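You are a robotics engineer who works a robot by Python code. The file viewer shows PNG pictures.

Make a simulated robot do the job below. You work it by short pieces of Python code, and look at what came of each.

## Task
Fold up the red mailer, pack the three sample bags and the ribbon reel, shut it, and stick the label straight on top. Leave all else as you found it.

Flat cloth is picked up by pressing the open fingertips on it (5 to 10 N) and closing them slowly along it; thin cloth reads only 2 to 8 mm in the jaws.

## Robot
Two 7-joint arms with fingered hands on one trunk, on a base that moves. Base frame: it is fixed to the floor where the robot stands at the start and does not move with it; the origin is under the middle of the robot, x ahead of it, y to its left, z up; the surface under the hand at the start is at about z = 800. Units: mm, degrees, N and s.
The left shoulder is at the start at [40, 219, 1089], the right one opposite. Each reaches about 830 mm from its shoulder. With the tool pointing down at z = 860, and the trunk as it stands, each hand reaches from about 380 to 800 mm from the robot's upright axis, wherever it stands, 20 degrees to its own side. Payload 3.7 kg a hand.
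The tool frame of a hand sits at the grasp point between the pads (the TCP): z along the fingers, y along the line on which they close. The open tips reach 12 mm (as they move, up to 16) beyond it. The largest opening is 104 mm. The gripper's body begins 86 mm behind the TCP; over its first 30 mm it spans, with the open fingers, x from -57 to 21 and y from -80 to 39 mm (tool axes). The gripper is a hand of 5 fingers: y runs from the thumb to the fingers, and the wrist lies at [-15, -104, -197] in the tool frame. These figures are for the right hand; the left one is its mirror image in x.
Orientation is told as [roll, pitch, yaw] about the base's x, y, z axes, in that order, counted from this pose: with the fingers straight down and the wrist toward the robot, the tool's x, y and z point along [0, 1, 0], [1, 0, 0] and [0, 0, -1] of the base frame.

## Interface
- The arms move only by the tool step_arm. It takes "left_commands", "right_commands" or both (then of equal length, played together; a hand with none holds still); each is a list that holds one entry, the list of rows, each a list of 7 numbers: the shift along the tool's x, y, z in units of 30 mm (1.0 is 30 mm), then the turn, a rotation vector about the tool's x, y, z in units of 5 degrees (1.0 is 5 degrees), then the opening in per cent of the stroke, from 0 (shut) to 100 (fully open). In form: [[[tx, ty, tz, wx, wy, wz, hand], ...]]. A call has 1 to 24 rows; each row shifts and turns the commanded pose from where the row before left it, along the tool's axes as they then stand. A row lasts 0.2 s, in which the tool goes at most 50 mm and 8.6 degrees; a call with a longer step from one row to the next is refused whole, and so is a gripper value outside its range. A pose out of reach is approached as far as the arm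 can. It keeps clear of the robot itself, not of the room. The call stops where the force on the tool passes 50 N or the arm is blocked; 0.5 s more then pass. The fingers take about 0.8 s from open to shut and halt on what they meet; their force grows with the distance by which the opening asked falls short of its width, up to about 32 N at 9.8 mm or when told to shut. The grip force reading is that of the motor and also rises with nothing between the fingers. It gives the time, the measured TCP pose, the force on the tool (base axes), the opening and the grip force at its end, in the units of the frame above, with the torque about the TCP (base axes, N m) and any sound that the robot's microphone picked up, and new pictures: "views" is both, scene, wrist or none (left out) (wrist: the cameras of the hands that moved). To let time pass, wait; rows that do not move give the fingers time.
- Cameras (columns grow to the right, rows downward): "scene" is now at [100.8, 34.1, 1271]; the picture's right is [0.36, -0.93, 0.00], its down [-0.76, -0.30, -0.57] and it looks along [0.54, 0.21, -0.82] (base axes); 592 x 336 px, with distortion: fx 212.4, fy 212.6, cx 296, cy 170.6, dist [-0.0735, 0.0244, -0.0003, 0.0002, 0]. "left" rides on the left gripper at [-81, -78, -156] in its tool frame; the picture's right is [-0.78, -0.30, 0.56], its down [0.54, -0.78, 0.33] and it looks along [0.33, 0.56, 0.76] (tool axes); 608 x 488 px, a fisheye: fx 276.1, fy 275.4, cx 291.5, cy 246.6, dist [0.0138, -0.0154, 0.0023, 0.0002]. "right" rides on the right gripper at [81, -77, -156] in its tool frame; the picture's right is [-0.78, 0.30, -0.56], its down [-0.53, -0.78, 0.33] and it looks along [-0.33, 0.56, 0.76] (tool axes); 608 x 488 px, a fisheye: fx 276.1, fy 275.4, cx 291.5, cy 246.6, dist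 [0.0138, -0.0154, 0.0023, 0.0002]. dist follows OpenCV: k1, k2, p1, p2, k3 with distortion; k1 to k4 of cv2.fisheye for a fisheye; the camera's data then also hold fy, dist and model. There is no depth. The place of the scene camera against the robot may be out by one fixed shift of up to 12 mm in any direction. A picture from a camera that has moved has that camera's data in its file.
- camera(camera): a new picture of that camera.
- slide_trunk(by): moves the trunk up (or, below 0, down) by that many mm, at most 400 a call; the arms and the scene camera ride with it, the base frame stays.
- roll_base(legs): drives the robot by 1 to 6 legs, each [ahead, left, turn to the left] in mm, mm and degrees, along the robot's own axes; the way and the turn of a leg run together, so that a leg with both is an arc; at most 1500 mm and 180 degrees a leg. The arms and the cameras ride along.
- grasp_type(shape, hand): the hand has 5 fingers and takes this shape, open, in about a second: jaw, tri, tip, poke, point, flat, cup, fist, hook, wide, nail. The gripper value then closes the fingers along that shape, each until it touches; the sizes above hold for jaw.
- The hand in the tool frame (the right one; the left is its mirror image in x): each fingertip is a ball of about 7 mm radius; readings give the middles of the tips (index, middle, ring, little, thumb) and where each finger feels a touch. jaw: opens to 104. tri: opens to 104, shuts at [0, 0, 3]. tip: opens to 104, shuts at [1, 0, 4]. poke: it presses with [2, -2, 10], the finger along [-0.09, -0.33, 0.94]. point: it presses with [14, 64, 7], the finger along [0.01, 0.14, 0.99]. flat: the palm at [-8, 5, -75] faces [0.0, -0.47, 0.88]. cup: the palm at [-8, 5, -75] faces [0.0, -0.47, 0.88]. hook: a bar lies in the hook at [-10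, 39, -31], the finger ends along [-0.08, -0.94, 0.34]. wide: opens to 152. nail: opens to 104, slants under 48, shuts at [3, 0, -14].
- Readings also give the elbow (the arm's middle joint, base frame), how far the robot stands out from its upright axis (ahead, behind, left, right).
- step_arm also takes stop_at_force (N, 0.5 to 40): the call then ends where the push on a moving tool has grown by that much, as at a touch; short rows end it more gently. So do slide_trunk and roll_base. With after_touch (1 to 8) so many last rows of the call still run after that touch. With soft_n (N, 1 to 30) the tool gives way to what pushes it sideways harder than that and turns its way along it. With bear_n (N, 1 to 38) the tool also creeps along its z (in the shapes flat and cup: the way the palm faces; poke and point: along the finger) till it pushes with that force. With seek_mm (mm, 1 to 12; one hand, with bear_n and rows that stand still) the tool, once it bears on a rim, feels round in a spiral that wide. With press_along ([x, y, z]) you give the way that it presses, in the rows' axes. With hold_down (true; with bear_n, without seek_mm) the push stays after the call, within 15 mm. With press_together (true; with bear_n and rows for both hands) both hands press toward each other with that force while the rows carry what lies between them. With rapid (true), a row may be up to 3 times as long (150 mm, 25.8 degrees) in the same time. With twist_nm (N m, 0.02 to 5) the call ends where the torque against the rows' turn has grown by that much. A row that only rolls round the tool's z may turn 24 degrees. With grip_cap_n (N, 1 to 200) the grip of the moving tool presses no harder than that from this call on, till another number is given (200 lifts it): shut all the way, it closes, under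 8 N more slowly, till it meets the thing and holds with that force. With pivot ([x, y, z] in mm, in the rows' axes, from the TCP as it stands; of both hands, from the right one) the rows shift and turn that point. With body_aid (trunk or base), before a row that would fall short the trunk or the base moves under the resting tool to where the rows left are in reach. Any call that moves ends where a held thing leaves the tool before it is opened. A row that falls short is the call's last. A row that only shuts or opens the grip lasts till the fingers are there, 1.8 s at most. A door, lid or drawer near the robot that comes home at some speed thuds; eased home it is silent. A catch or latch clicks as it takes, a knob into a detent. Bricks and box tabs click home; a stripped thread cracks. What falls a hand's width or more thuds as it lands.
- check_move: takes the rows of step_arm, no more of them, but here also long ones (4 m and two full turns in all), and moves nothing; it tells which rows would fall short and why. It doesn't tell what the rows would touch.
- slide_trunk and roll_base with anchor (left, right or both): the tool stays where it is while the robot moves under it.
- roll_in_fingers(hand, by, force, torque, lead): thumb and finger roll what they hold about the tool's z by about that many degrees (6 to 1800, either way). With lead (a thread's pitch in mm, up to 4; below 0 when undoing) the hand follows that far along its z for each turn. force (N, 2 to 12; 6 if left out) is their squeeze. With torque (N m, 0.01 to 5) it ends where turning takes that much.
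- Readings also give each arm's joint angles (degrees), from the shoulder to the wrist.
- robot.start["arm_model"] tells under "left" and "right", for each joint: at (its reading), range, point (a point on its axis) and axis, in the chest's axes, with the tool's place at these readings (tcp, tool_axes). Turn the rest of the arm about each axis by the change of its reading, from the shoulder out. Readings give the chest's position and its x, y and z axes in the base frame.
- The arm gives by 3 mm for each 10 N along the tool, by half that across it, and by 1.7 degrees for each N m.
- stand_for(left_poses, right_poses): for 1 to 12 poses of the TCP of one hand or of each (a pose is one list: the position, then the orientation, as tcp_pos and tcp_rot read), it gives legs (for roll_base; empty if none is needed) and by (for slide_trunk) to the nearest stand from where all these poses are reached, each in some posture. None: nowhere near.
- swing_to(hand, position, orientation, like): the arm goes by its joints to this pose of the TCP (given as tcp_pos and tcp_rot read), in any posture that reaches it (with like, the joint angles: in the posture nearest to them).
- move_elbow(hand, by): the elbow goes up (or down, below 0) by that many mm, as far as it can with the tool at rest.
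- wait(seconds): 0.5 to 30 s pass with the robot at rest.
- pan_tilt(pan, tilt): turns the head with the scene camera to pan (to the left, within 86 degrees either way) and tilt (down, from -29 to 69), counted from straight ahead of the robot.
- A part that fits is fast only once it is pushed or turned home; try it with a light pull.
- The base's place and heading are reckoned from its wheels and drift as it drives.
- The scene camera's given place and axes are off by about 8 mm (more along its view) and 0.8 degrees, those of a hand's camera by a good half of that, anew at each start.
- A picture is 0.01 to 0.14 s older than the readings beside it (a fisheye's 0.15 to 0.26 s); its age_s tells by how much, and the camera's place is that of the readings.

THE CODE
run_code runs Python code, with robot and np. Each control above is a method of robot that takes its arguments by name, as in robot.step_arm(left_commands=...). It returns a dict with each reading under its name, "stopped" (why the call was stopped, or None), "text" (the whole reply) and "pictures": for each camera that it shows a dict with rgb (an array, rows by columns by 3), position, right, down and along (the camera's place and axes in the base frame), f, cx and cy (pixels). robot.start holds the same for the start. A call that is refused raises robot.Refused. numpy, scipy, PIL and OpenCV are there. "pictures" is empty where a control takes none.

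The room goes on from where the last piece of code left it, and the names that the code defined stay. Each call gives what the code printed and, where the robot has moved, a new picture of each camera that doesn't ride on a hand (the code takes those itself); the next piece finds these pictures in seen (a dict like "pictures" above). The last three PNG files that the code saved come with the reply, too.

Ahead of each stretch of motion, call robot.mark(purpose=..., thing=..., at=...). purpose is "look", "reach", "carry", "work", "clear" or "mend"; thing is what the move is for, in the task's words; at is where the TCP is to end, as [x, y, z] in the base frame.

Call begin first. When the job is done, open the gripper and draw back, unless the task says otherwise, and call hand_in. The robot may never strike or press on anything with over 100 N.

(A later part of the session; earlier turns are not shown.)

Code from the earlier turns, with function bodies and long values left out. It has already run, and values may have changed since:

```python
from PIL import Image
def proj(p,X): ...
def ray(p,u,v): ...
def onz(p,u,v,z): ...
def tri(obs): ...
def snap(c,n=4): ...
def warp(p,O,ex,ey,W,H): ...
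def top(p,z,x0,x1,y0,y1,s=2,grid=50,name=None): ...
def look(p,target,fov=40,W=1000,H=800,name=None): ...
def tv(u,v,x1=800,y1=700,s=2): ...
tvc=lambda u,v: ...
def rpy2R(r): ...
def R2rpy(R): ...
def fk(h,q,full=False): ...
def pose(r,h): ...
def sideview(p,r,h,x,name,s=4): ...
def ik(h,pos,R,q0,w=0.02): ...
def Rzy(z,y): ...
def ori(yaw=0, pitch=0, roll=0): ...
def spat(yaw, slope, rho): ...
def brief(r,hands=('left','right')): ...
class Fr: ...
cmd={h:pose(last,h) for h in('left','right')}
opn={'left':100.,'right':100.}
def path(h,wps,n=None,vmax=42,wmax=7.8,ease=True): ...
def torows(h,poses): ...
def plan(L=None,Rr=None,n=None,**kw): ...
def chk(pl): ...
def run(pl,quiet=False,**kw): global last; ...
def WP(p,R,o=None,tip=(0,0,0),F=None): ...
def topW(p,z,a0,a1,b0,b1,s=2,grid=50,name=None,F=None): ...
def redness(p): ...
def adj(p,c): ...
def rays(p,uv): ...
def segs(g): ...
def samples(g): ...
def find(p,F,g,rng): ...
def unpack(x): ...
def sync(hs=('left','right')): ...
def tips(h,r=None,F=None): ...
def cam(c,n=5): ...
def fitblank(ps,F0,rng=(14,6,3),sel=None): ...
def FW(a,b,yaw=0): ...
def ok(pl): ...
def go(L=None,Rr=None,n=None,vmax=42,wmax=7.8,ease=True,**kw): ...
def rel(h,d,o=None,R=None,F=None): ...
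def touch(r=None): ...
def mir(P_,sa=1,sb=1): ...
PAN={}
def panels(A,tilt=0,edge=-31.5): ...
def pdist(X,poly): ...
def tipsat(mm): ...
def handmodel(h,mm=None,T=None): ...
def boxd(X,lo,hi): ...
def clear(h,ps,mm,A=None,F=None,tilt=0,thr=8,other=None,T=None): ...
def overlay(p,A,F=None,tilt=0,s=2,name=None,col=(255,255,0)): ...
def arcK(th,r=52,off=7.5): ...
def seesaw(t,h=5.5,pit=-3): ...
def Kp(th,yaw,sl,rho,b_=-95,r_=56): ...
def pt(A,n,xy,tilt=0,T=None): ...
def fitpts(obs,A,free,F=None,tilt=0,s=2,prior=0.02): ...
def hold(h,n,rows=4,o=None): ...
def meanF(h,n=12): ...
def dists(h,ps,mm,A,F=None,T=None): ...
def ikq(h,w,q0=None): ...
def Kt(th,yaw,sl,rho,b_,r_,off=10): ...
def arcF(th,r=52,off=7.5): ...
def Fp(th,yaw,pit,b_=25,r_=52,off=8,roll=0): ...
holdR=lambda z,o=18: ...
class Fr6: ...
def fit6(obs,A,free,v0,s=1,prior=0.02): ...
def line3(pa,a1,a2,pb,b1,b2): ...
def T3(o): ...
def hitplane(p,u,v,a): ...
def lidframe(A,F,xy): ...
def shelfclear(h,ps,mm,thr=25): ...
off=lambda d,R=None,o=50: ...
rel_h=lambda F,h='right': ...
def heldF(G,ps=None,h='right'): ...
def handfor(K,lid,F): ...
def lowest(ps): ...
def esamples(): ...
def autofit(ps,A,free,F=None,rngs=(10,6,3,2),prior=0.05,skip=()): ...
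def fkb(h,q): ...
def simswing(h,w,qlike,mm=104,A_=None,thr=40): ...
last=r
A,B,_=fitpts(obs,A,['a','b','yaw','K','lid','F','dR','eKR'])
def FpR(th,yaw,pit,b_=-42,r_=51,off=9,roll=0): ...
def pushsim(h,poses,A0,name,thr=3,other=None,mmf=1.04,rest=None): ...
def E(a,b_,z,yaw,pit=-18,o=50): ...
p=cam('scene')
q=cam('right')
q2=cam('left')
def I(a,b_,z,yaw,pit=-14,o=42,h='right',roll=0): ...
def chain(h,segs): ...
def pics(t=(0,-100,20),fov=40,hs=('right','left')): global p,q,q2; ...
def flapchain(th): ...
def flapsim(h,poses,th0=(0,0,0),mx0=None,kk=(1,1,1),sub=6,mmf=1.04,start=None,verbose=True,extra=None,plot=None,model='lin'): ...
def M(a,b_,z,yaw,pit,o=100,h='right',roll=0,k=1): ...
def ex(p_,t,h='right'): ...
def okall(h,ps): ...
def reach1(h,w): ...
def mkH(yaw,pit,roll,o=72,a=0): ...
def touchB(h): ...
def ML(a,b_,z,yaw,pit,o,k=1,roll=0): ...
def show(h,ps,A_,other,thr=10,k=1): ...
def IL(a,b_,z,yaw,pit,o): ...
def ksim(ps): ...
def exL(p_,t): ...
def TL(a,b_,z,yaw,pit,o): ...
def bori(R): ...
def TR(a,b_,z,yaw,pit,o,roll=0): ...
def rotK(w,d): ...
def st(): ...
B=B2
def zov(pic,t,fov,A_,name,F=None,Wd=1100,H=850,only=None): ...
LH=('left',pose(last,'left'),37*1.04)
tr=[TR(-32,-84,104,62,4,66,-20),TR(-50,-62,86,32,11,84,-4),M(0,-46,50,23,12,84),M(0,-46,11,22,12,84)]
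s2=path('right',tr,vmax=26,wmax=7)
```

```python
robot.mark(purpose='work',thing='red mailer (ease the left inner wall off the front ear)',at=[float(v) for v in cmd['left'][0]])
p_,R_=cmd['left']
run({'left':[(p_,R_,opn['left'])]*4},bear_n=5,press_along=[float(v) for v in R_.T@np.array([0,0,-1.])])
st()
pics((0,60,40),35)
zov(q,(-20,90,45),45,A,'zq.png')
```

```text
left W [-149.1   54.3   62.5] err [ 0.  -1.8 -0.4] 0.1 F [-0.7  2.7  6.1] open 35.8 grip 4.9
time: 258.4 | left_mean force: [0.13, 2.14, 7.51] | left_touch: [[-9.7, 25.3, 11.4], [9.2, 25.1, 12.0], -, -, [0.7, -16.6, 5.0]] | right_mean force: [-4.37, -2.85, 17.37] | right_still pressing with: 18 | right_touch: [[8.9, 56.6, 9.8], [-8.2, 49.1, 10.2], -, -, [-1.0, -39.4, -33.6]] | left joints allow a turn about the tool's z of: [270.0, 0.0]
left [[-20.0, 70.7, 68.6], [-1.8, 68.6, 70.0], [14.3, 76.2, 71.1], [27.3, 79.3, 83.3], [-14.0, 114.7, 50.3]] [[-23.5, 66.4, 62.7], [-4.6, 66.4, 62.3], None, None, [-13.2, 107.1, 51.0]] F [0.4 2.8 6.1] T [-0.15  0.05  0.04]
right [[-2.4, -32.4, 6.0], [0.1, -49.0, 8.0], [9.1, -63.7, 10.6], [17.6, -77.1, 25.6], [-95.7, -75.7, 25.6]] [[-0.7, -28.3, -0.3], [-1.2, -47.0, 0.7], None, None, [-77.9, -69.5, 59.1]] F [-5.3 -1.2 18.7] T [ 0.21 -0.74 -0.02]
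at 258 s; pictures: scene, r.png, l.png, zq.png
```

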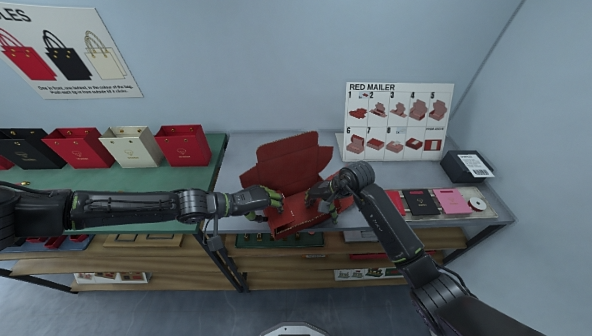

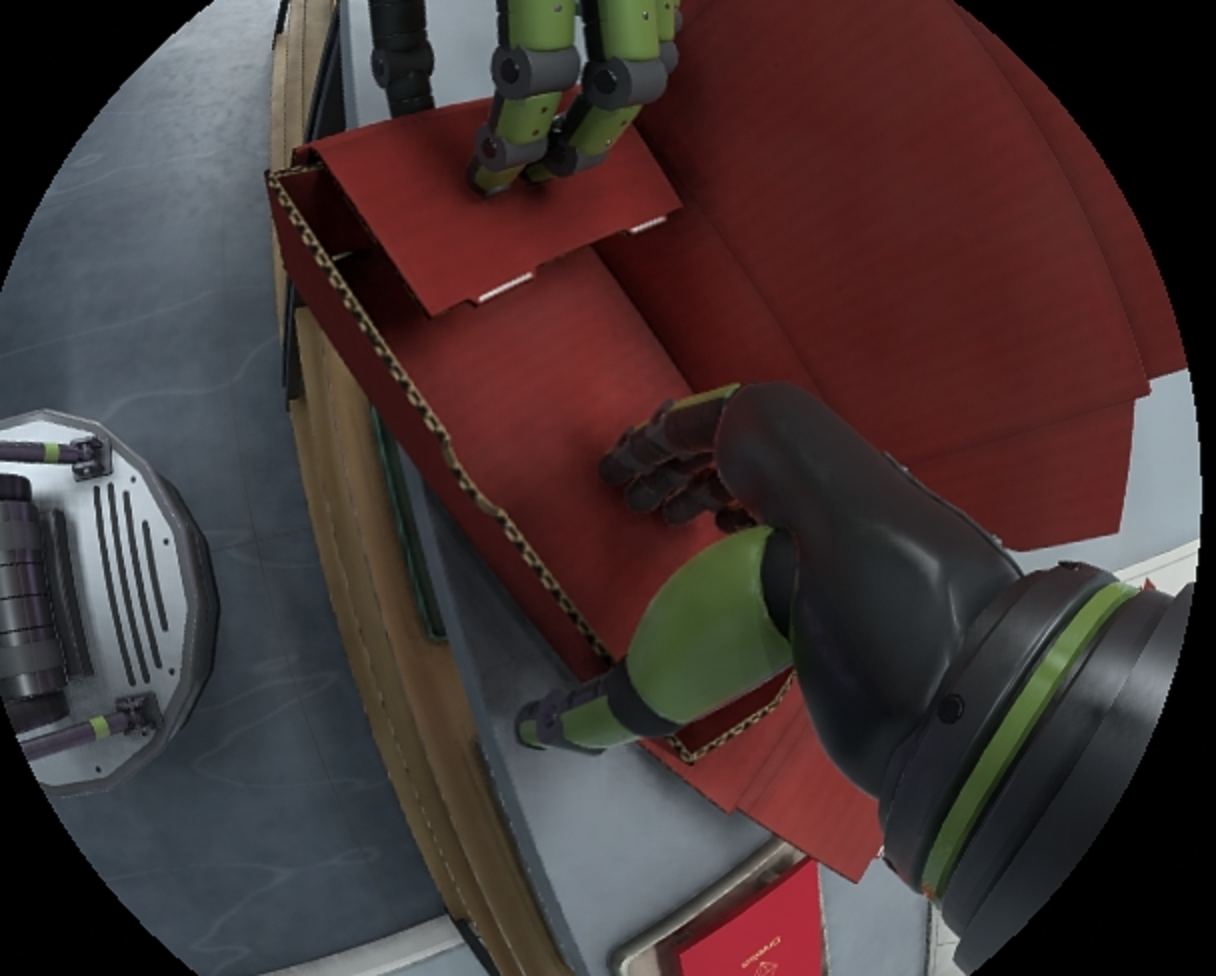

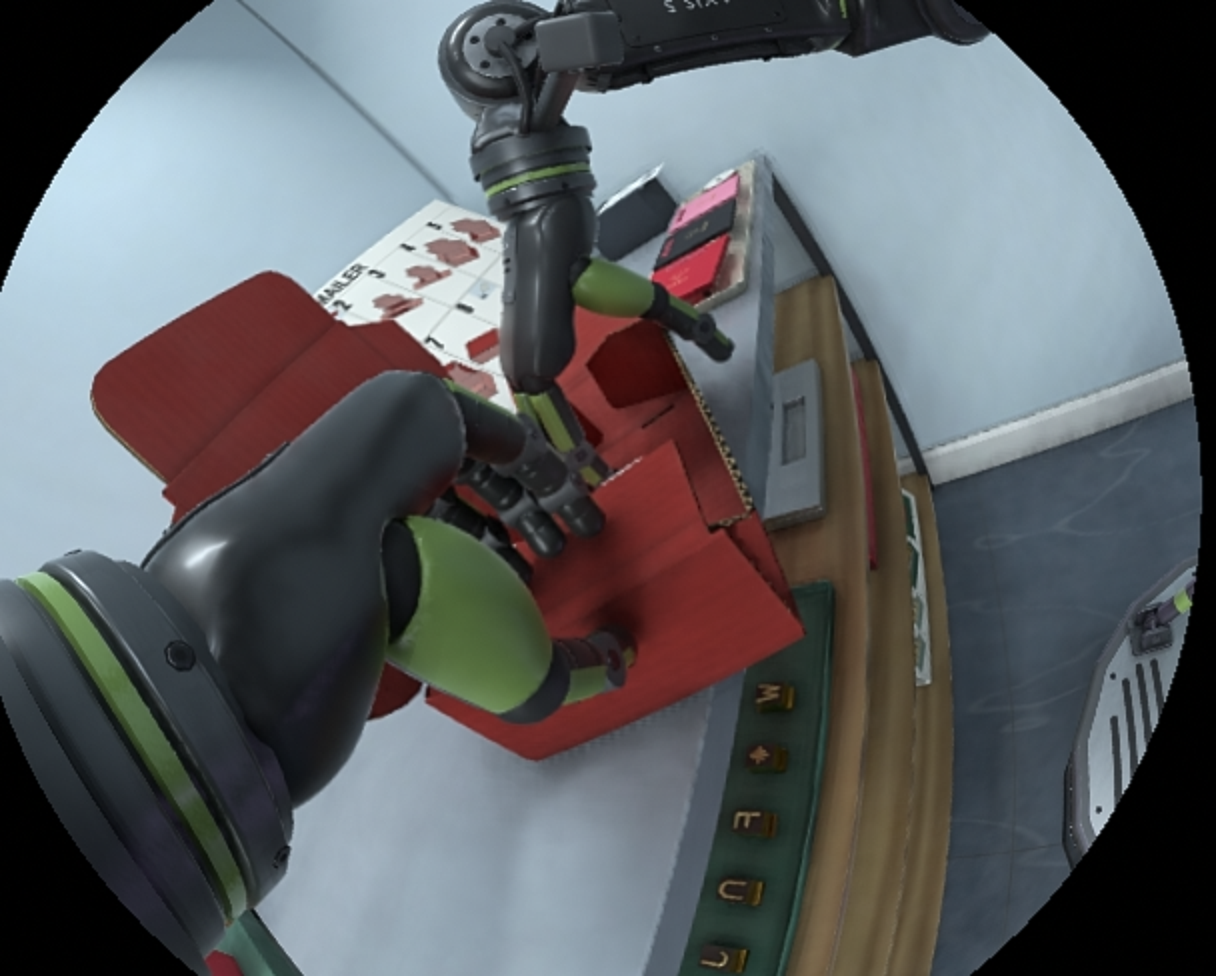

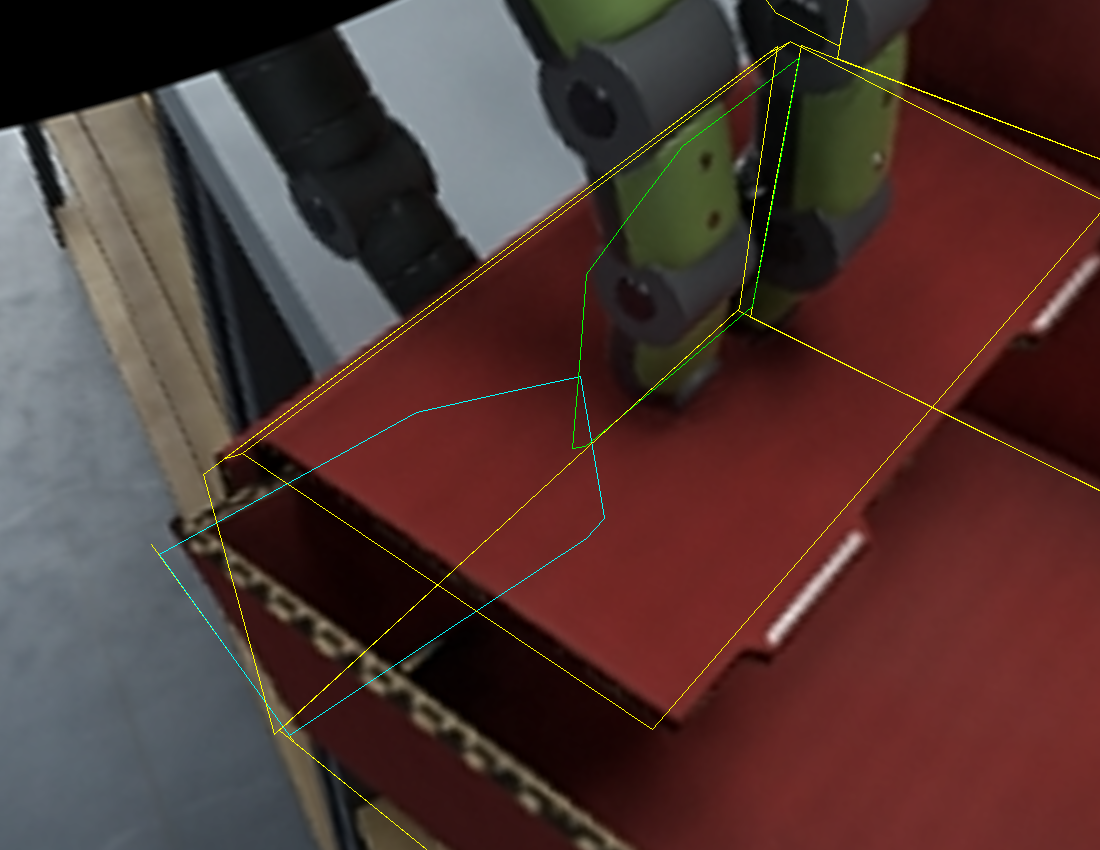

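```python
p_,R_=cmd['right']
d=B.R@np.array([np.cos(np.radians(22)),np.sin(np.radians(22)),0])
ps=[(p_+d*5.5*t,R_,84-11*t) for t in (0.2,0.4,0.6,0.8,1,1,1)]
robot.mark(purpose='work',thing='red mailer (stand the front wall upright)',at=[float(v) for v in ps[-1][0]])
run({'right':ps},bear_n=18,hold_down=True,press_along=[float(v) for v in R_.T@np.array([0,0,-1.])])
st()
pics((0,60,40),35)
zov(q,(-20,90,45),45,A,'zq.png')
```

```text
right W [-114.6  -92.    18.8] err [ 2.   1.2 -0.8] 0.3 F [-0.9 -0.3 16.3] open 74.6 grip 0.1
time: 260.2 | left_mean force: [-1.04, 1.21, 0.93] | left_touch: [[-6.0, 17.7, 9.0], [7.9, 21.7, 12.0], -, -, [-0.5, -16.7, 6.2]] | right_mean force: [-1.16, 0.16, 16.49] | right_still pressing with: 18 | right_touch: [[9.5, 47.8, 11.2], [-8.0, 44.5, 11.7], -, -, [-2.5, -40.4, -36.6]] | right joints allow a turn about the tool's z of: [10.0, -90.0]
left [[-20.1, 73.8, 65.4], [-3.6, 72.4, 66.7], [14.2, 78.7, 68.4], [27.9, 82.9, 79.6], [-14.0, 116.3, 47.1]] [[-20.4, 76.0, 59.1], [-6.4, 71.2, 58.2], None, None, [-14.9, 108.4, 47.4]] F [-0.6  1.   2. ] T [ 0.01 -0.    0.02]
right [[-3.0, -31.8, 6.6], [3.5, -48.1, 6.8], [12.0, -62.9, 11.7], [20.0, -75.5, 24.9], [-85.7, -71.5, 25.7]] [[-2.0, -28.0, -0.5], [1.4, -45.5, -0.4], None, None, [-70.5, -68.6, 61.8]] F [-1.   0.1 16.3] T [ 0.37 -0.64  0.03]
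at 260 s; pictures: scene, r.png, l.png, zq.png
```

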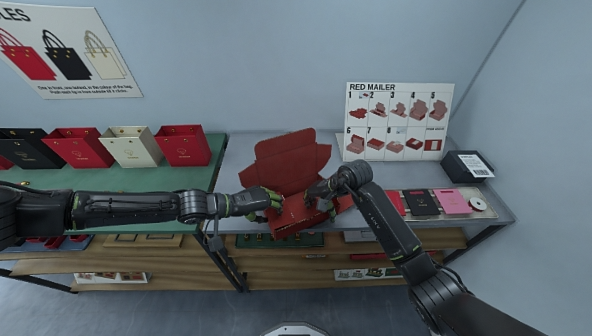

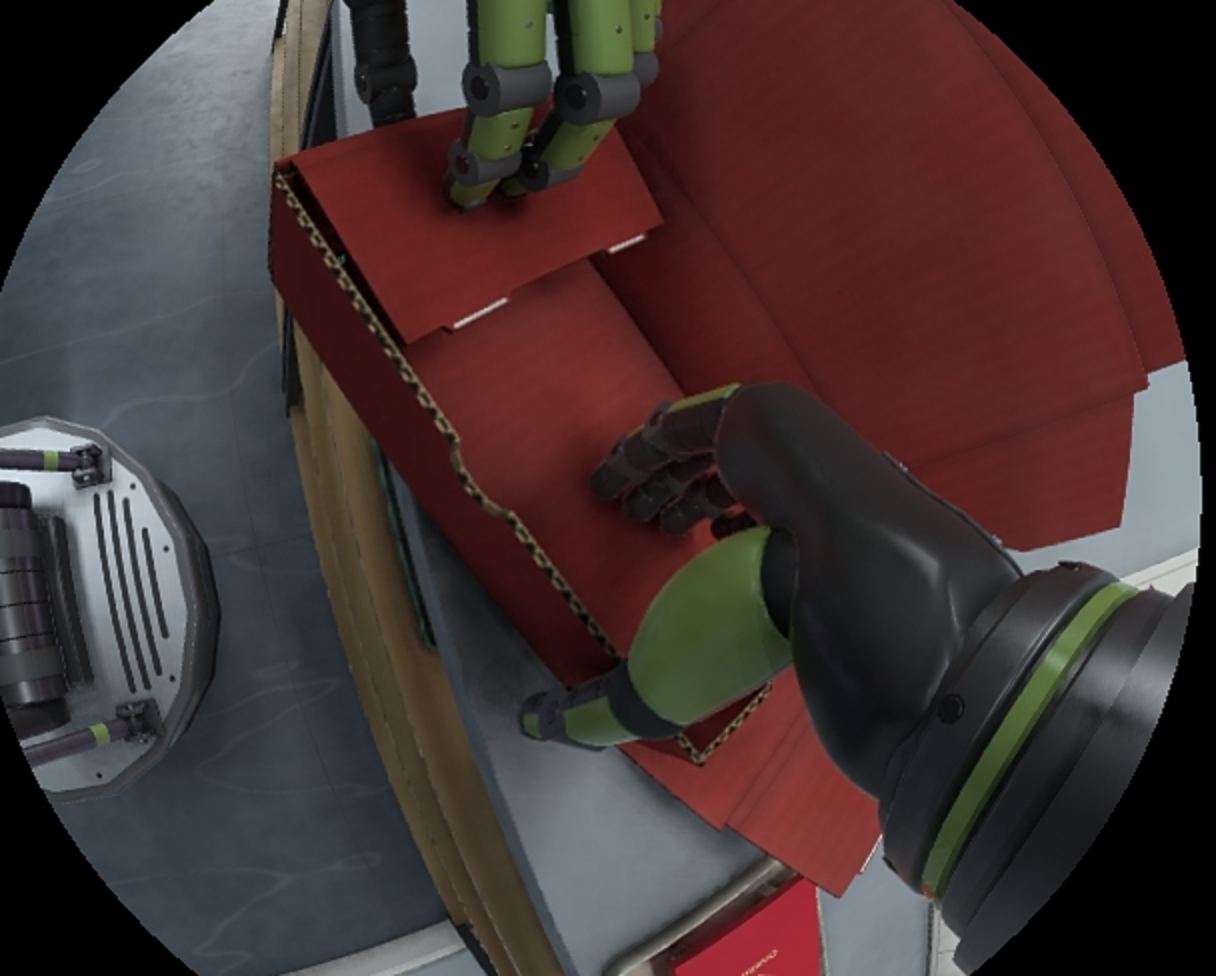

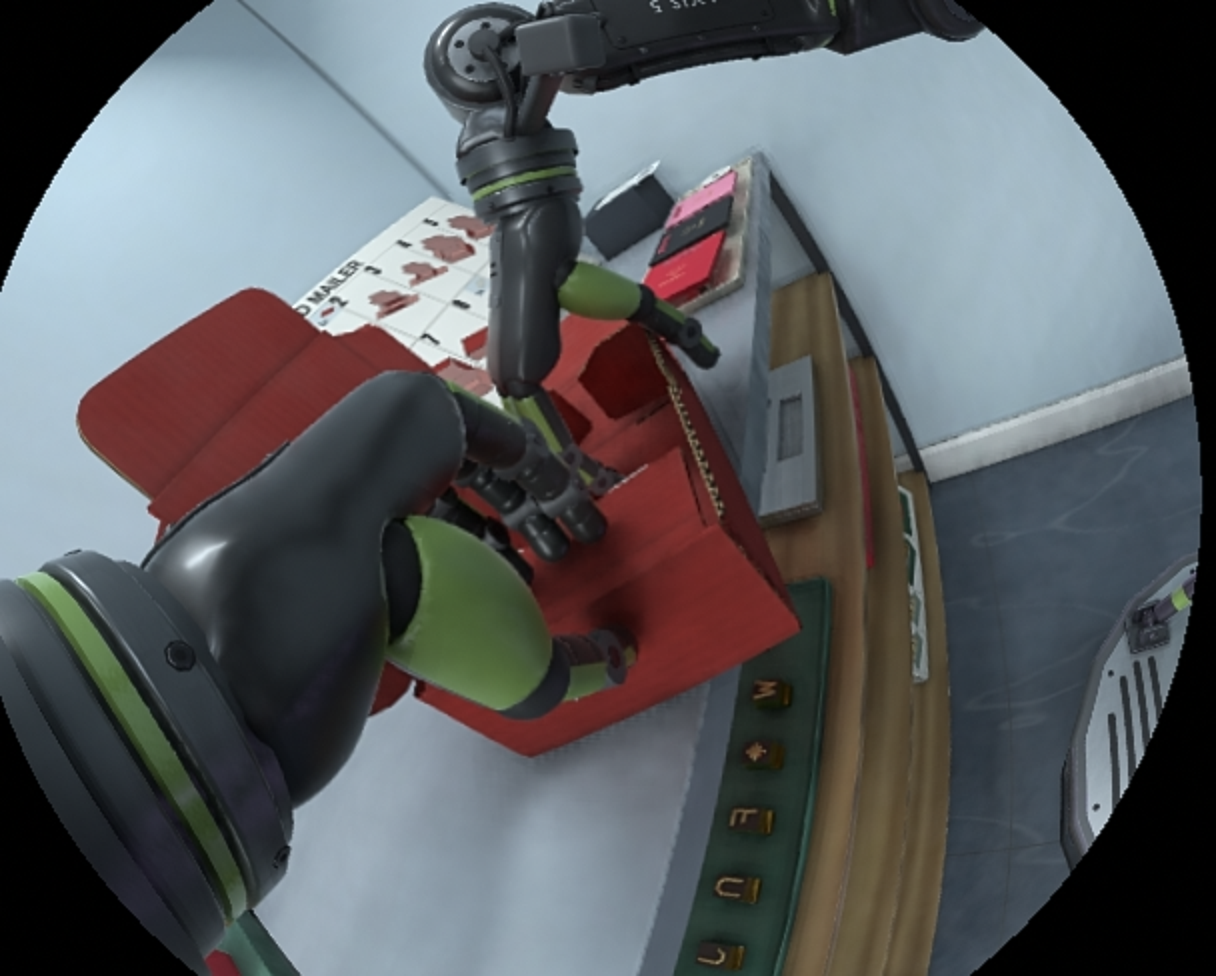

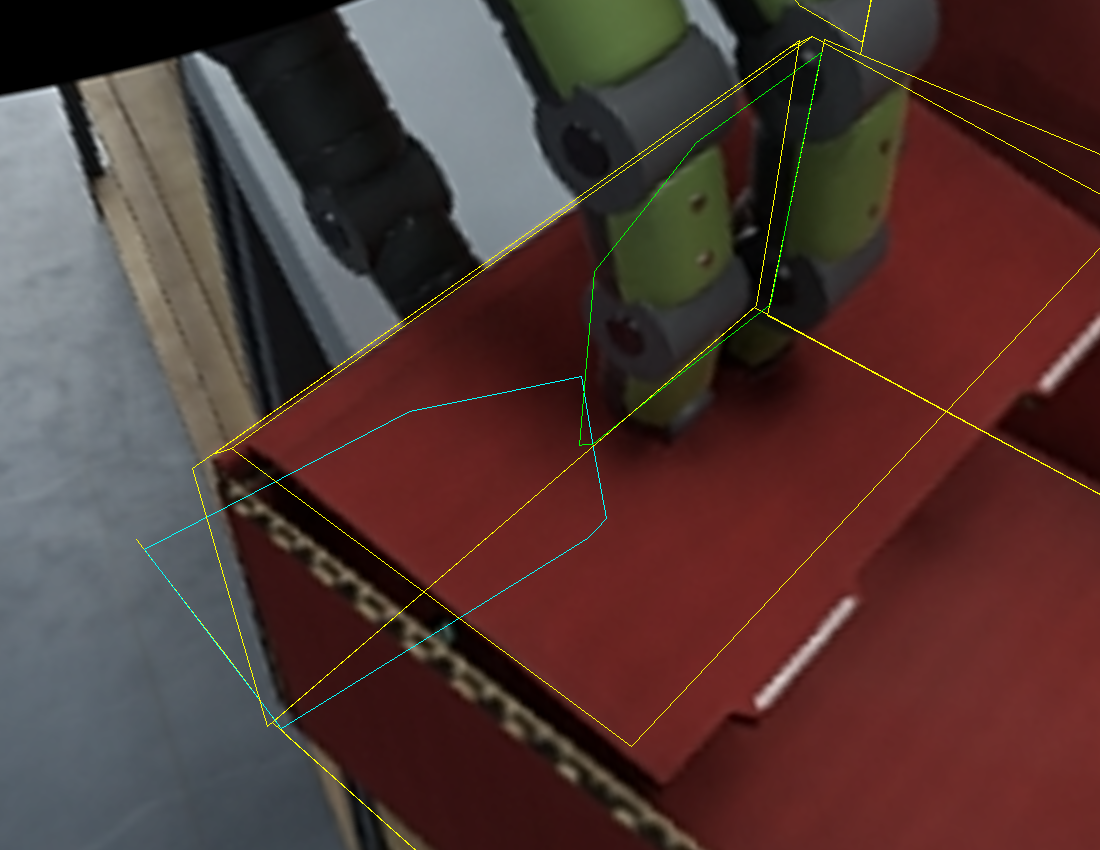

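```python
A.update(F=87.5,eFL=92,sL=51,iL=51,K=83)
overlay(q,A,name='oq.png');overlay(q2,A,name='oq2.png')
zov(p,(20,20,80),40,A,'zp.png')
print({k:np.round(v,1).tolist() for k,v in PAN.items()} if isinstance(PAN,dict) and False else PAN)
```

```text
{'base': (None, None, None, [(-66.5, -108.5), (66.5, -108.5), (66.5, 108.5), (-66.5, 108.5)]), 'F': ('base', (-66.5, 0), (-1, 0), [(-66.5, -105), (-129.5, -105), (-129.5, 105), (-66.5, 105)]), 'K': ('base', (66.5, 0), (1, 0), [(66.5, -105), (129.5, -105), (129.5, 105), (66.5, 105)]), 'lid': ('K', (129.5, 0), (1, 0), [(129.5, -97.5), (259, -97.5), (259, 97.5), (129.5, 97.5)]), 'tuck': ('lid', (259, 0), (1, 0), [(259, -93), (300, -93), (311, -87), (316, -74), (316, 74), (311, 87), (300, 93), (259, 93)]), 'eFL': ('F', (0, 105), (0, 1), [(-69.5, 105), (-127, 105), (-124.5, 142), (-111.5, 167), (-72, 167), (-69.5, 163)]), 'eKL': ('K', (0, 105), (0, 1), [(69.5, 105), (127, 105), (124.5, 142), (111.5, 167), (72, 167), (69.5, 163)]), 'oL': ('base', (0, 108.5), (0, 1), [(-67.5, 108.5), (67.5, 108.5), (67.5, 171.5), (-67.5, 171.5)]), 'sL': ('oL', (0, 171.5), (0, 1), [(-64, 171.5), (64, 171.5), (64, 177.5), (-64, 177.5)]), 'iL': ('sL', (0, 177.5), (0, 1), [(-64, 177.5), (64, 177.5), (61, 239), (-61, 239)]), 'dL': ('lid', (0, 97.5), (0, 1), [(132, 97.5), (134, 111), (148, 129), (166, 143), (186, 152), (233, 152), (252, 99), (252, 97.5)]), 'eFR': ('F', (0, -105), (0, -1), [(-69.5, -105), (-127, -105), (-124.5, -142), (-111.5, -167), (-72, -167), (-69.5, -163)]), 'eKR': ('K', (0, -105), (0, -1), [(69.5, -105), (127, -105), (124.5, -142), (111.5, -167), (72, -167), (69.5, -163)]), 'oR': ('base', (0, -108.5), (0, -1), [(-67.5, -108.5), (67.5, -108.5), (67.5, -171.5), (-67.5, -171.5)]), 'sR': ('oR', (0, -171.5), (0, -1), [(-64, -171.5), (64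, -171.5), (64, -177.5), (-64, -177.5)]), 'iR': ('sR', (0, -177.5), (0, -1), [(-64, -177.5), (64, -177.5), (61, -239), (-61, -239)]), 'dR': ('lid', (0, -97.5), (0, -1), [(132, -97.5), (134, -111), (148, -129), (166, -143), (186, -152), (233, -152), (252, -99), (252, -97.5)])}
at 260 s; pictures: oq.png, oq2.png, zp.png
```

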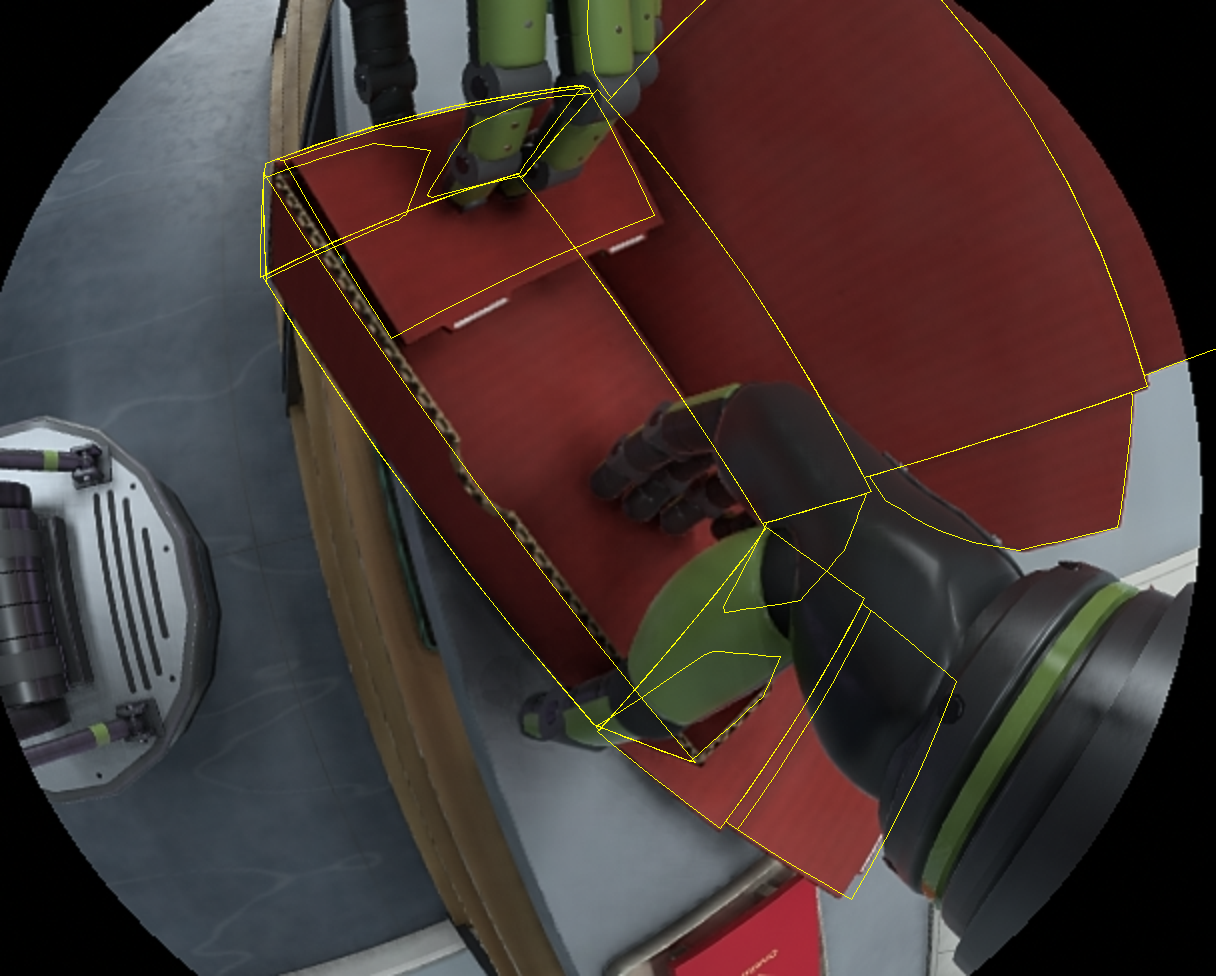

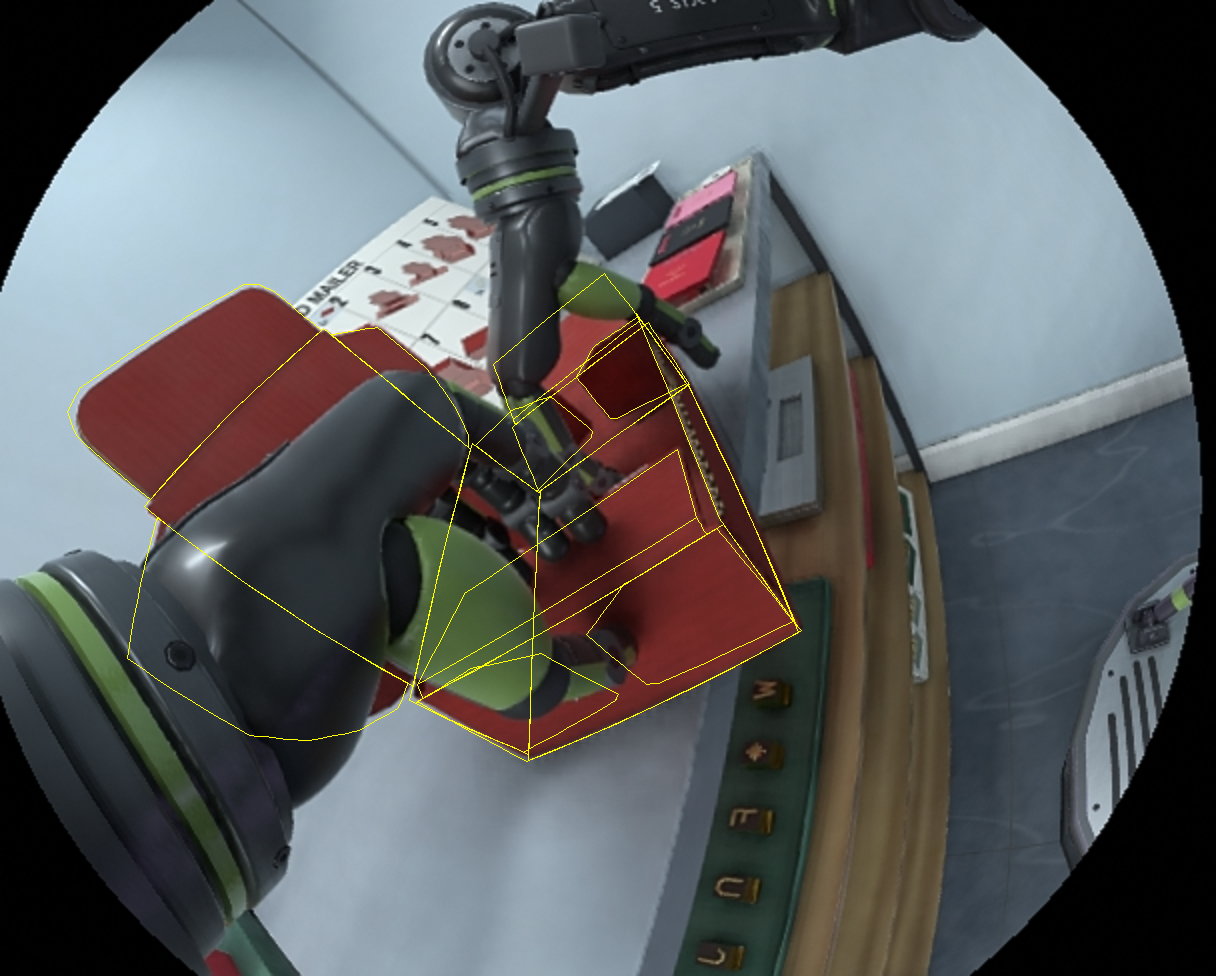

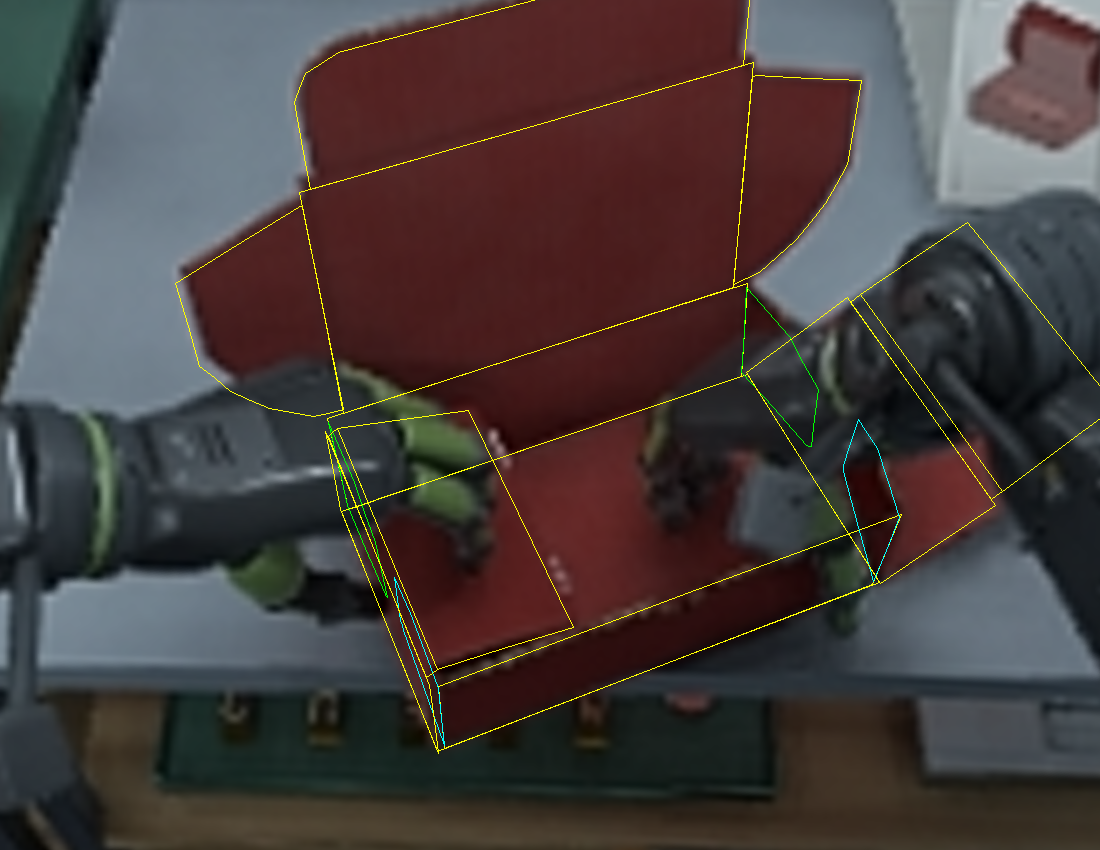

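```python
sync(('left',));print(bori(cmd['left'][1]),opn)
opn['left']=33
wl=[ML(-3,71,57,-90,-21,34),ML(-3,74,45,-90,-14,31),ML(-4,83,33,-90,-5,21),ML(-4,91,29,-90,0,12)]
ps=path('left',wl,vmax=7,wmax=3)
RH=('right',pose(last,'right'),74.6)
A0=dict(A);A0.update(sL=90,iL=90)
show('left',ps,A0,RH,thr=4)
print(ok({'left':ps}))
```

```text
[  0.9 -24.6 -90. ] {'left': 33.0, 'right': 73}
[-3. 72. 63.] [-14. 117.  45.] oL:thb 1
[-3. 71. 58.] [-14. 118.  41.] oL:thb 2
[-3. 71. 53.] [-14. 118.  38.] oL:thb 2
[-3. 72. 49.] [-14. 119.  37.] oL:thb 3
[-3. 74. 46.] [-14. 119.  35.] oL:thb 3
[-3. 75. 42.] [-14. 119.  34.] oL:thb 3
[-3. 78. 39.] [-14. 119.  33.] oL:thb 3
[-4. 80. 36.] [-15. 119.  32.] oL:thb 3
[-4. 82. 34.] [-15. 119.  31.] oL:thb 3
[-4. 86. 31.] [-15. 119.  31.] oL:thb 3
[-4. 89. 30.] [-15. 118.  30.] oL:thb 2
[-4. 91. 29.] [-15. 118.  30.] oL:thb 2, iL:mid 4
True
at 260 s; pictures: scene
```

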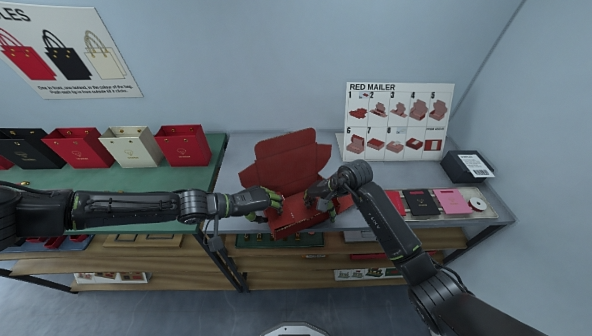

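```python
wl=[ML(-3,71,57,-90,-21,31.5),ML(-3,74,45,-90,-14,27.5),ML(-4,83,33,-90,-5,17.5),ML(-4,90,29,-90,0,10.5)]
ps=path('left',wl,vmax=6,wmax=3)
show('left',ps[::3]+ps[-1:],A0,RH,thr=4)
robot.mark(purpose='work',thing='red mailer (roll the left inner wall down over the ears)',at=[float(v) for v in ps[-1][0]])
r=run({'left':ps},stop_at_force=14)
st()
pics((0,60,40),35)
zov(q,(0,90,30),45,A0,'zq.png')
```

```text
[-3. 72. 63.] [-14. 117.  45.] oL:thb 1
[-3. 73. 50.] [-14. 116.  38.] oL:thb -0
[-3. 78. 39.] [-14. 116.  33.] oL:thb -0
[-4. 85. 31.] [-15. 116.  31.] oL:thb -0
[-4. 90. 29.] [-15. 116.  30.] oL:thb -0
left W [-153.2   60.    35.9] err [ 0.  -1.4  2.7] 0.3 F [ 1.4 -1.1  5.8] open 22.5 grip 15.0
time: 263.1 | left_touch: [[-6.3, 11.8, 4.2], [10.8, 12.1, 4.8], [27.7, 11.5, 0.8], -, [-0.2, -7.9, 1.8]] | right_still pressing with: 18 | right_touch: [[9.5, 49.0, 11.3], -, -, -, [-0.5, -36.8, -36.6]] | left joints allow a turn about the tool's z of: [0.0, -160.0]
left [[-20.9, 84.5, 33.5], [-4.3, 82.2, 32.7], [12.4, 85.3, 35.8], [25.3, 84.3, 48.2], [-15.9, 113.5, 33.7]] [[-21.8, 89.2, 31.7], [-4.7, 88.9, 31.2], [12.2, 89.4, 35.2], None, [-15.7, 108.9, 34.1]] F [ 0.8 -1.6  5.8] T [-0.03 -0.01  0.01]
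right [[-1.0, -32.1, 6.9], [1.3, -48.7, 7.1], [7.3, -65.0, 11.1], [16.1, -77.9, 22.6], [-77.0, -68.6, 21.4]] [[-0.7, -27.9, -1.3], None, None, None, [-68.0, -65.8, 60.2]] F [-1.3 -0.4 18.3] T [ 0.43 -0.76  0.01]
at 263 s; pictures: scene, r.png, l.png, zq.png
```

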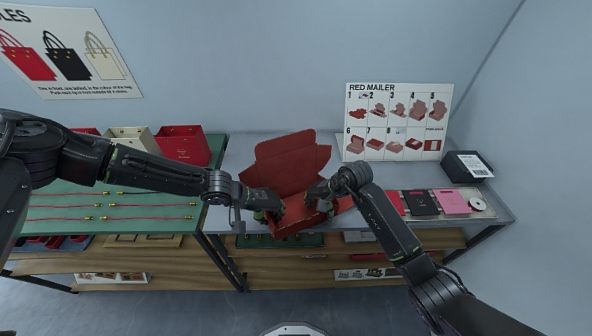

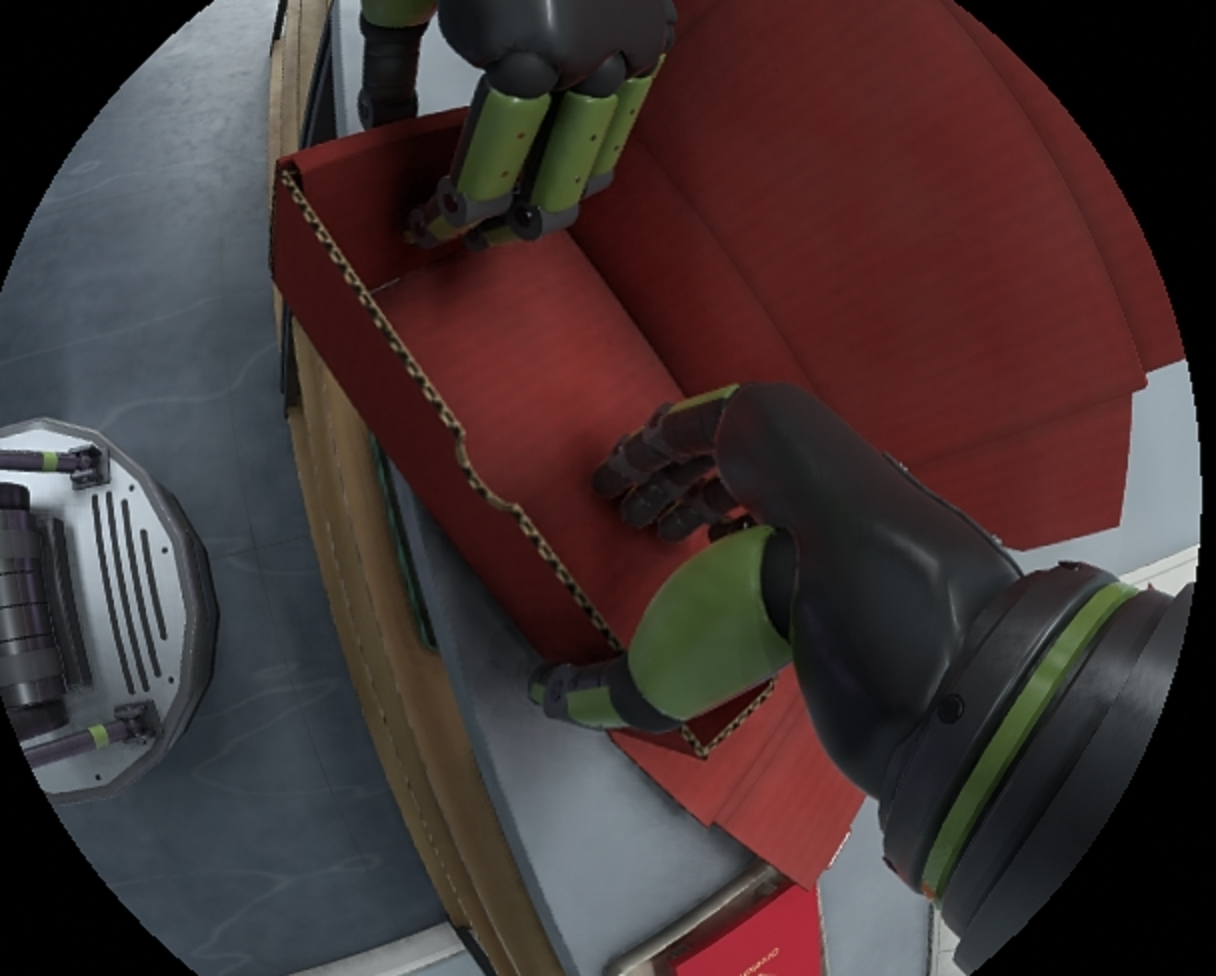

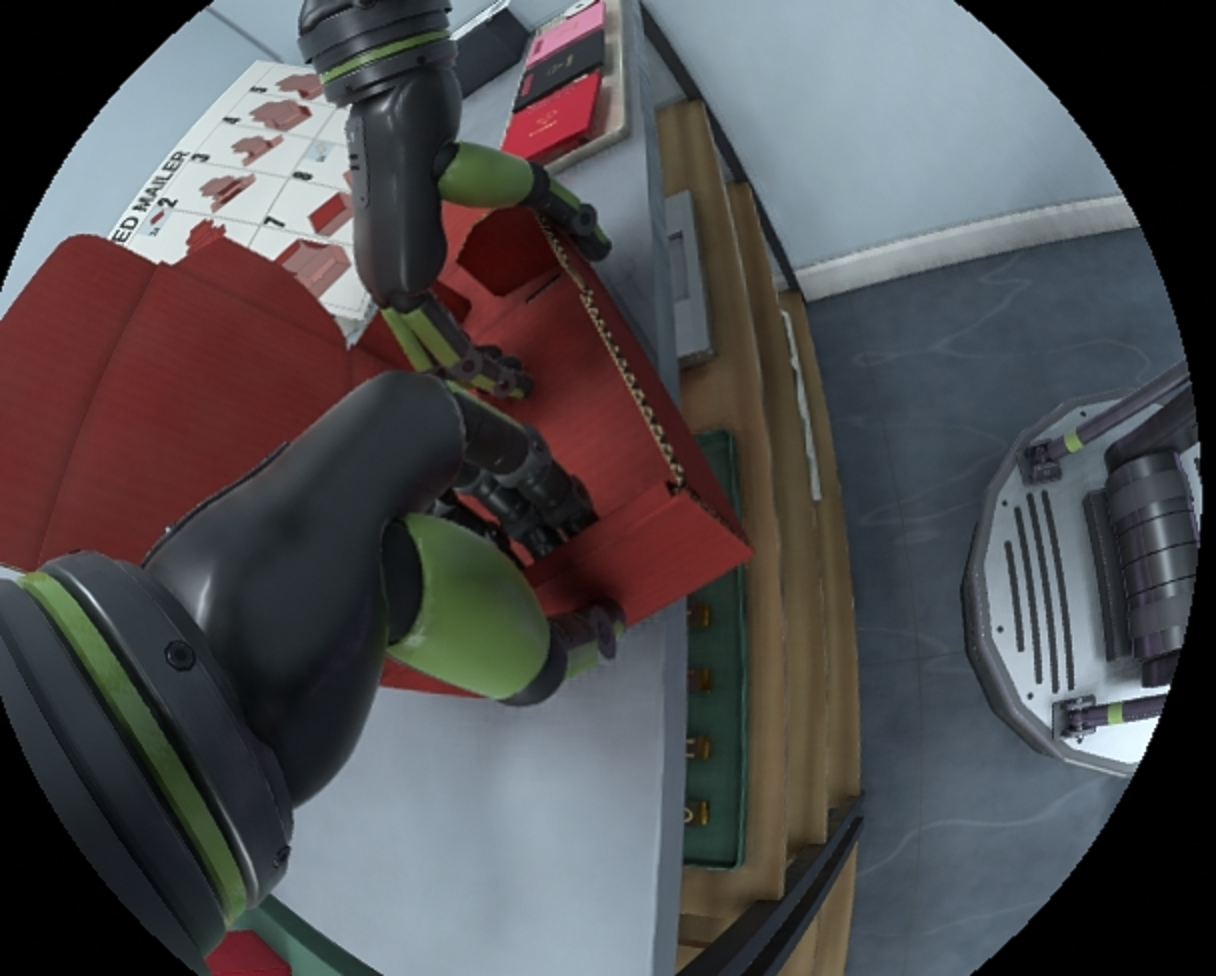

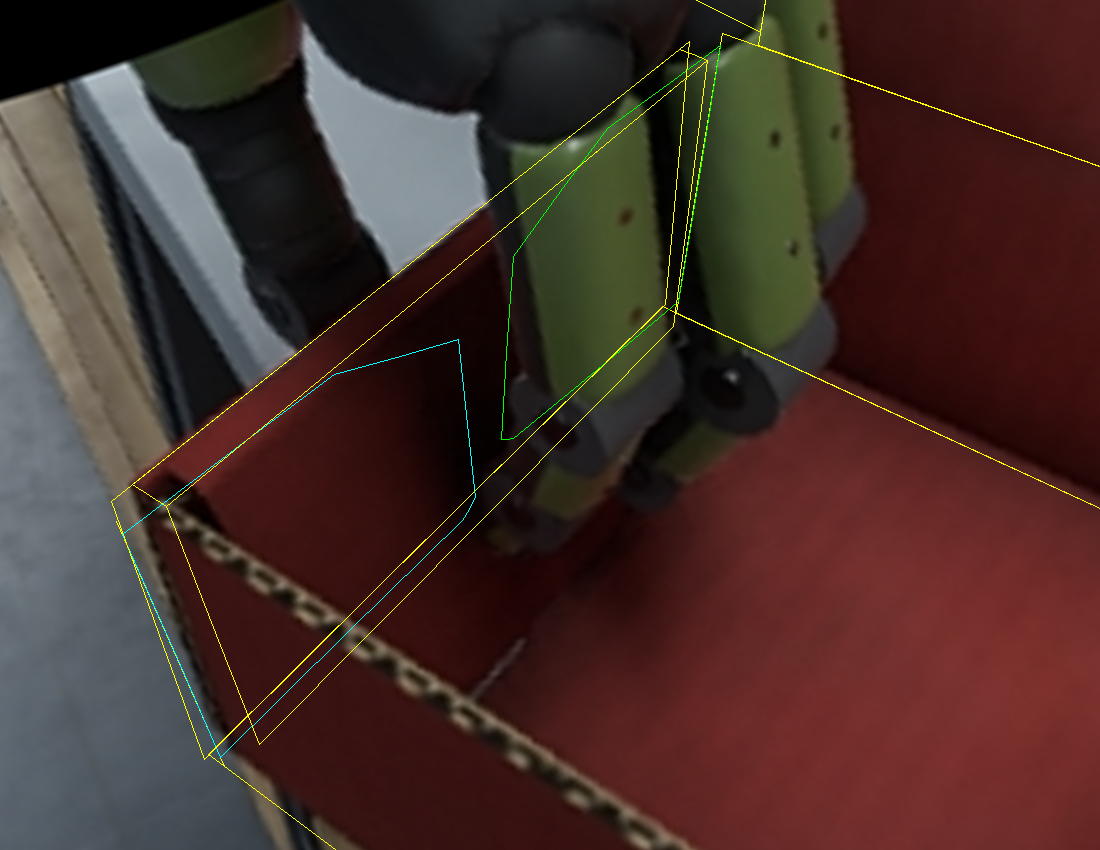

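```python
print(last['text'])
A.update(F=89.5,sL=80,iL=80,K=83)
def enh(name,g=0.55):
    im=np.array(Image.open(name)).astype(float)/255
    Image.fromarray((np.clip(im,0,1)**g*255).astype(np.uint8)).save(name)
look(q,B.p((-10,85,25)),45,1100,850,'zq.png');enh('zq.png')
zov(q,(-10,85,25),45,A,'zq2.png');enh('zq2.png')
look(q2,B.p((-30,95,45)),45,1100,850,'zl.png');enh('zl.png')
```

```text
time: 263.1
left_tcp_pos: [277.0, 539.7, 839.1]
left_tcp_rot: [0.2, -0.1, -60.8]
left_ft_force: [1.5, -1.0, 5.8]
left_ft_torque: [-0.02, -0.02, 0.01]
left_opening: 22.5
left_grip_force: 15.0
left_shape: jaw
left_fingertips: [[-5.4, 16.5, 2.4], [11.2, 18.8, 3.3], [27.9, 15.6, 0.2], [40.9, 16.6, -12.1], [-0.4, -12.5, 2.2]]
left_touch: [[-6.3, 11.8, 4.2], [10.8, 12.1, 4.8], [27.7, 11.5, 0.8], -, [-0.2, -7.9, 1.8]]
left_joint angles: [93.1, 31.6, -132.4, 101.4, 68.1, -13.0, 19.5]
left_elbow: [131.6, 833.9, 1226.9]
right_tcp_pos: [331.4, 392.4, 821.2]
right_tcp_rot: [0.0, 9.6, 51.2]
right_ft_force: [-0.9, -1.0, 18.3]
right_still pressing with: 18
right_ft_torque: [0.75, -0.45, 0.01]
right_opening: 68.7
right_grip_force: 2.8
right_shape: jaw
right_fingertips: [[5.8, 45.8, 3.5], [-10.5, 41.8, 4.0], [-27.8, 40.6, 0.1], [-43.1, 42.0, -11.8], [0.2, -39.6, 3.3]]
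right_touch: [[9.5, 49.0, 11.3], -, -, -, [-0.5, -36.8, -36.6]]
right_joint angles: [26.2, 12.6, -28.0, 92.4, -148.6, 83.2, 164.2]
right_elbow: [63.8, 174.2, 951.2]
left joints allow a turn about the tool's z of: [0.0, -160.0]
trunk travel left (down, up): [-461.0, 10.0]
robot x, y, heading: [-152.7, 432.3, 4.8]
stands out: [556.0, 297.0, 450.0, 348.0]
chest position: [-155.0, 435.3, 1224.6]
chest axes: [[0.9964, 0.0843, 0.0001], [-0.0843, 0.9964, -0.0002], [-0.0001, 0.0002, 1.0]]
head pan, tilt: [0.0, 48.0]
at 263 s; pictures: zq.png, zq2.png, zl.png
```

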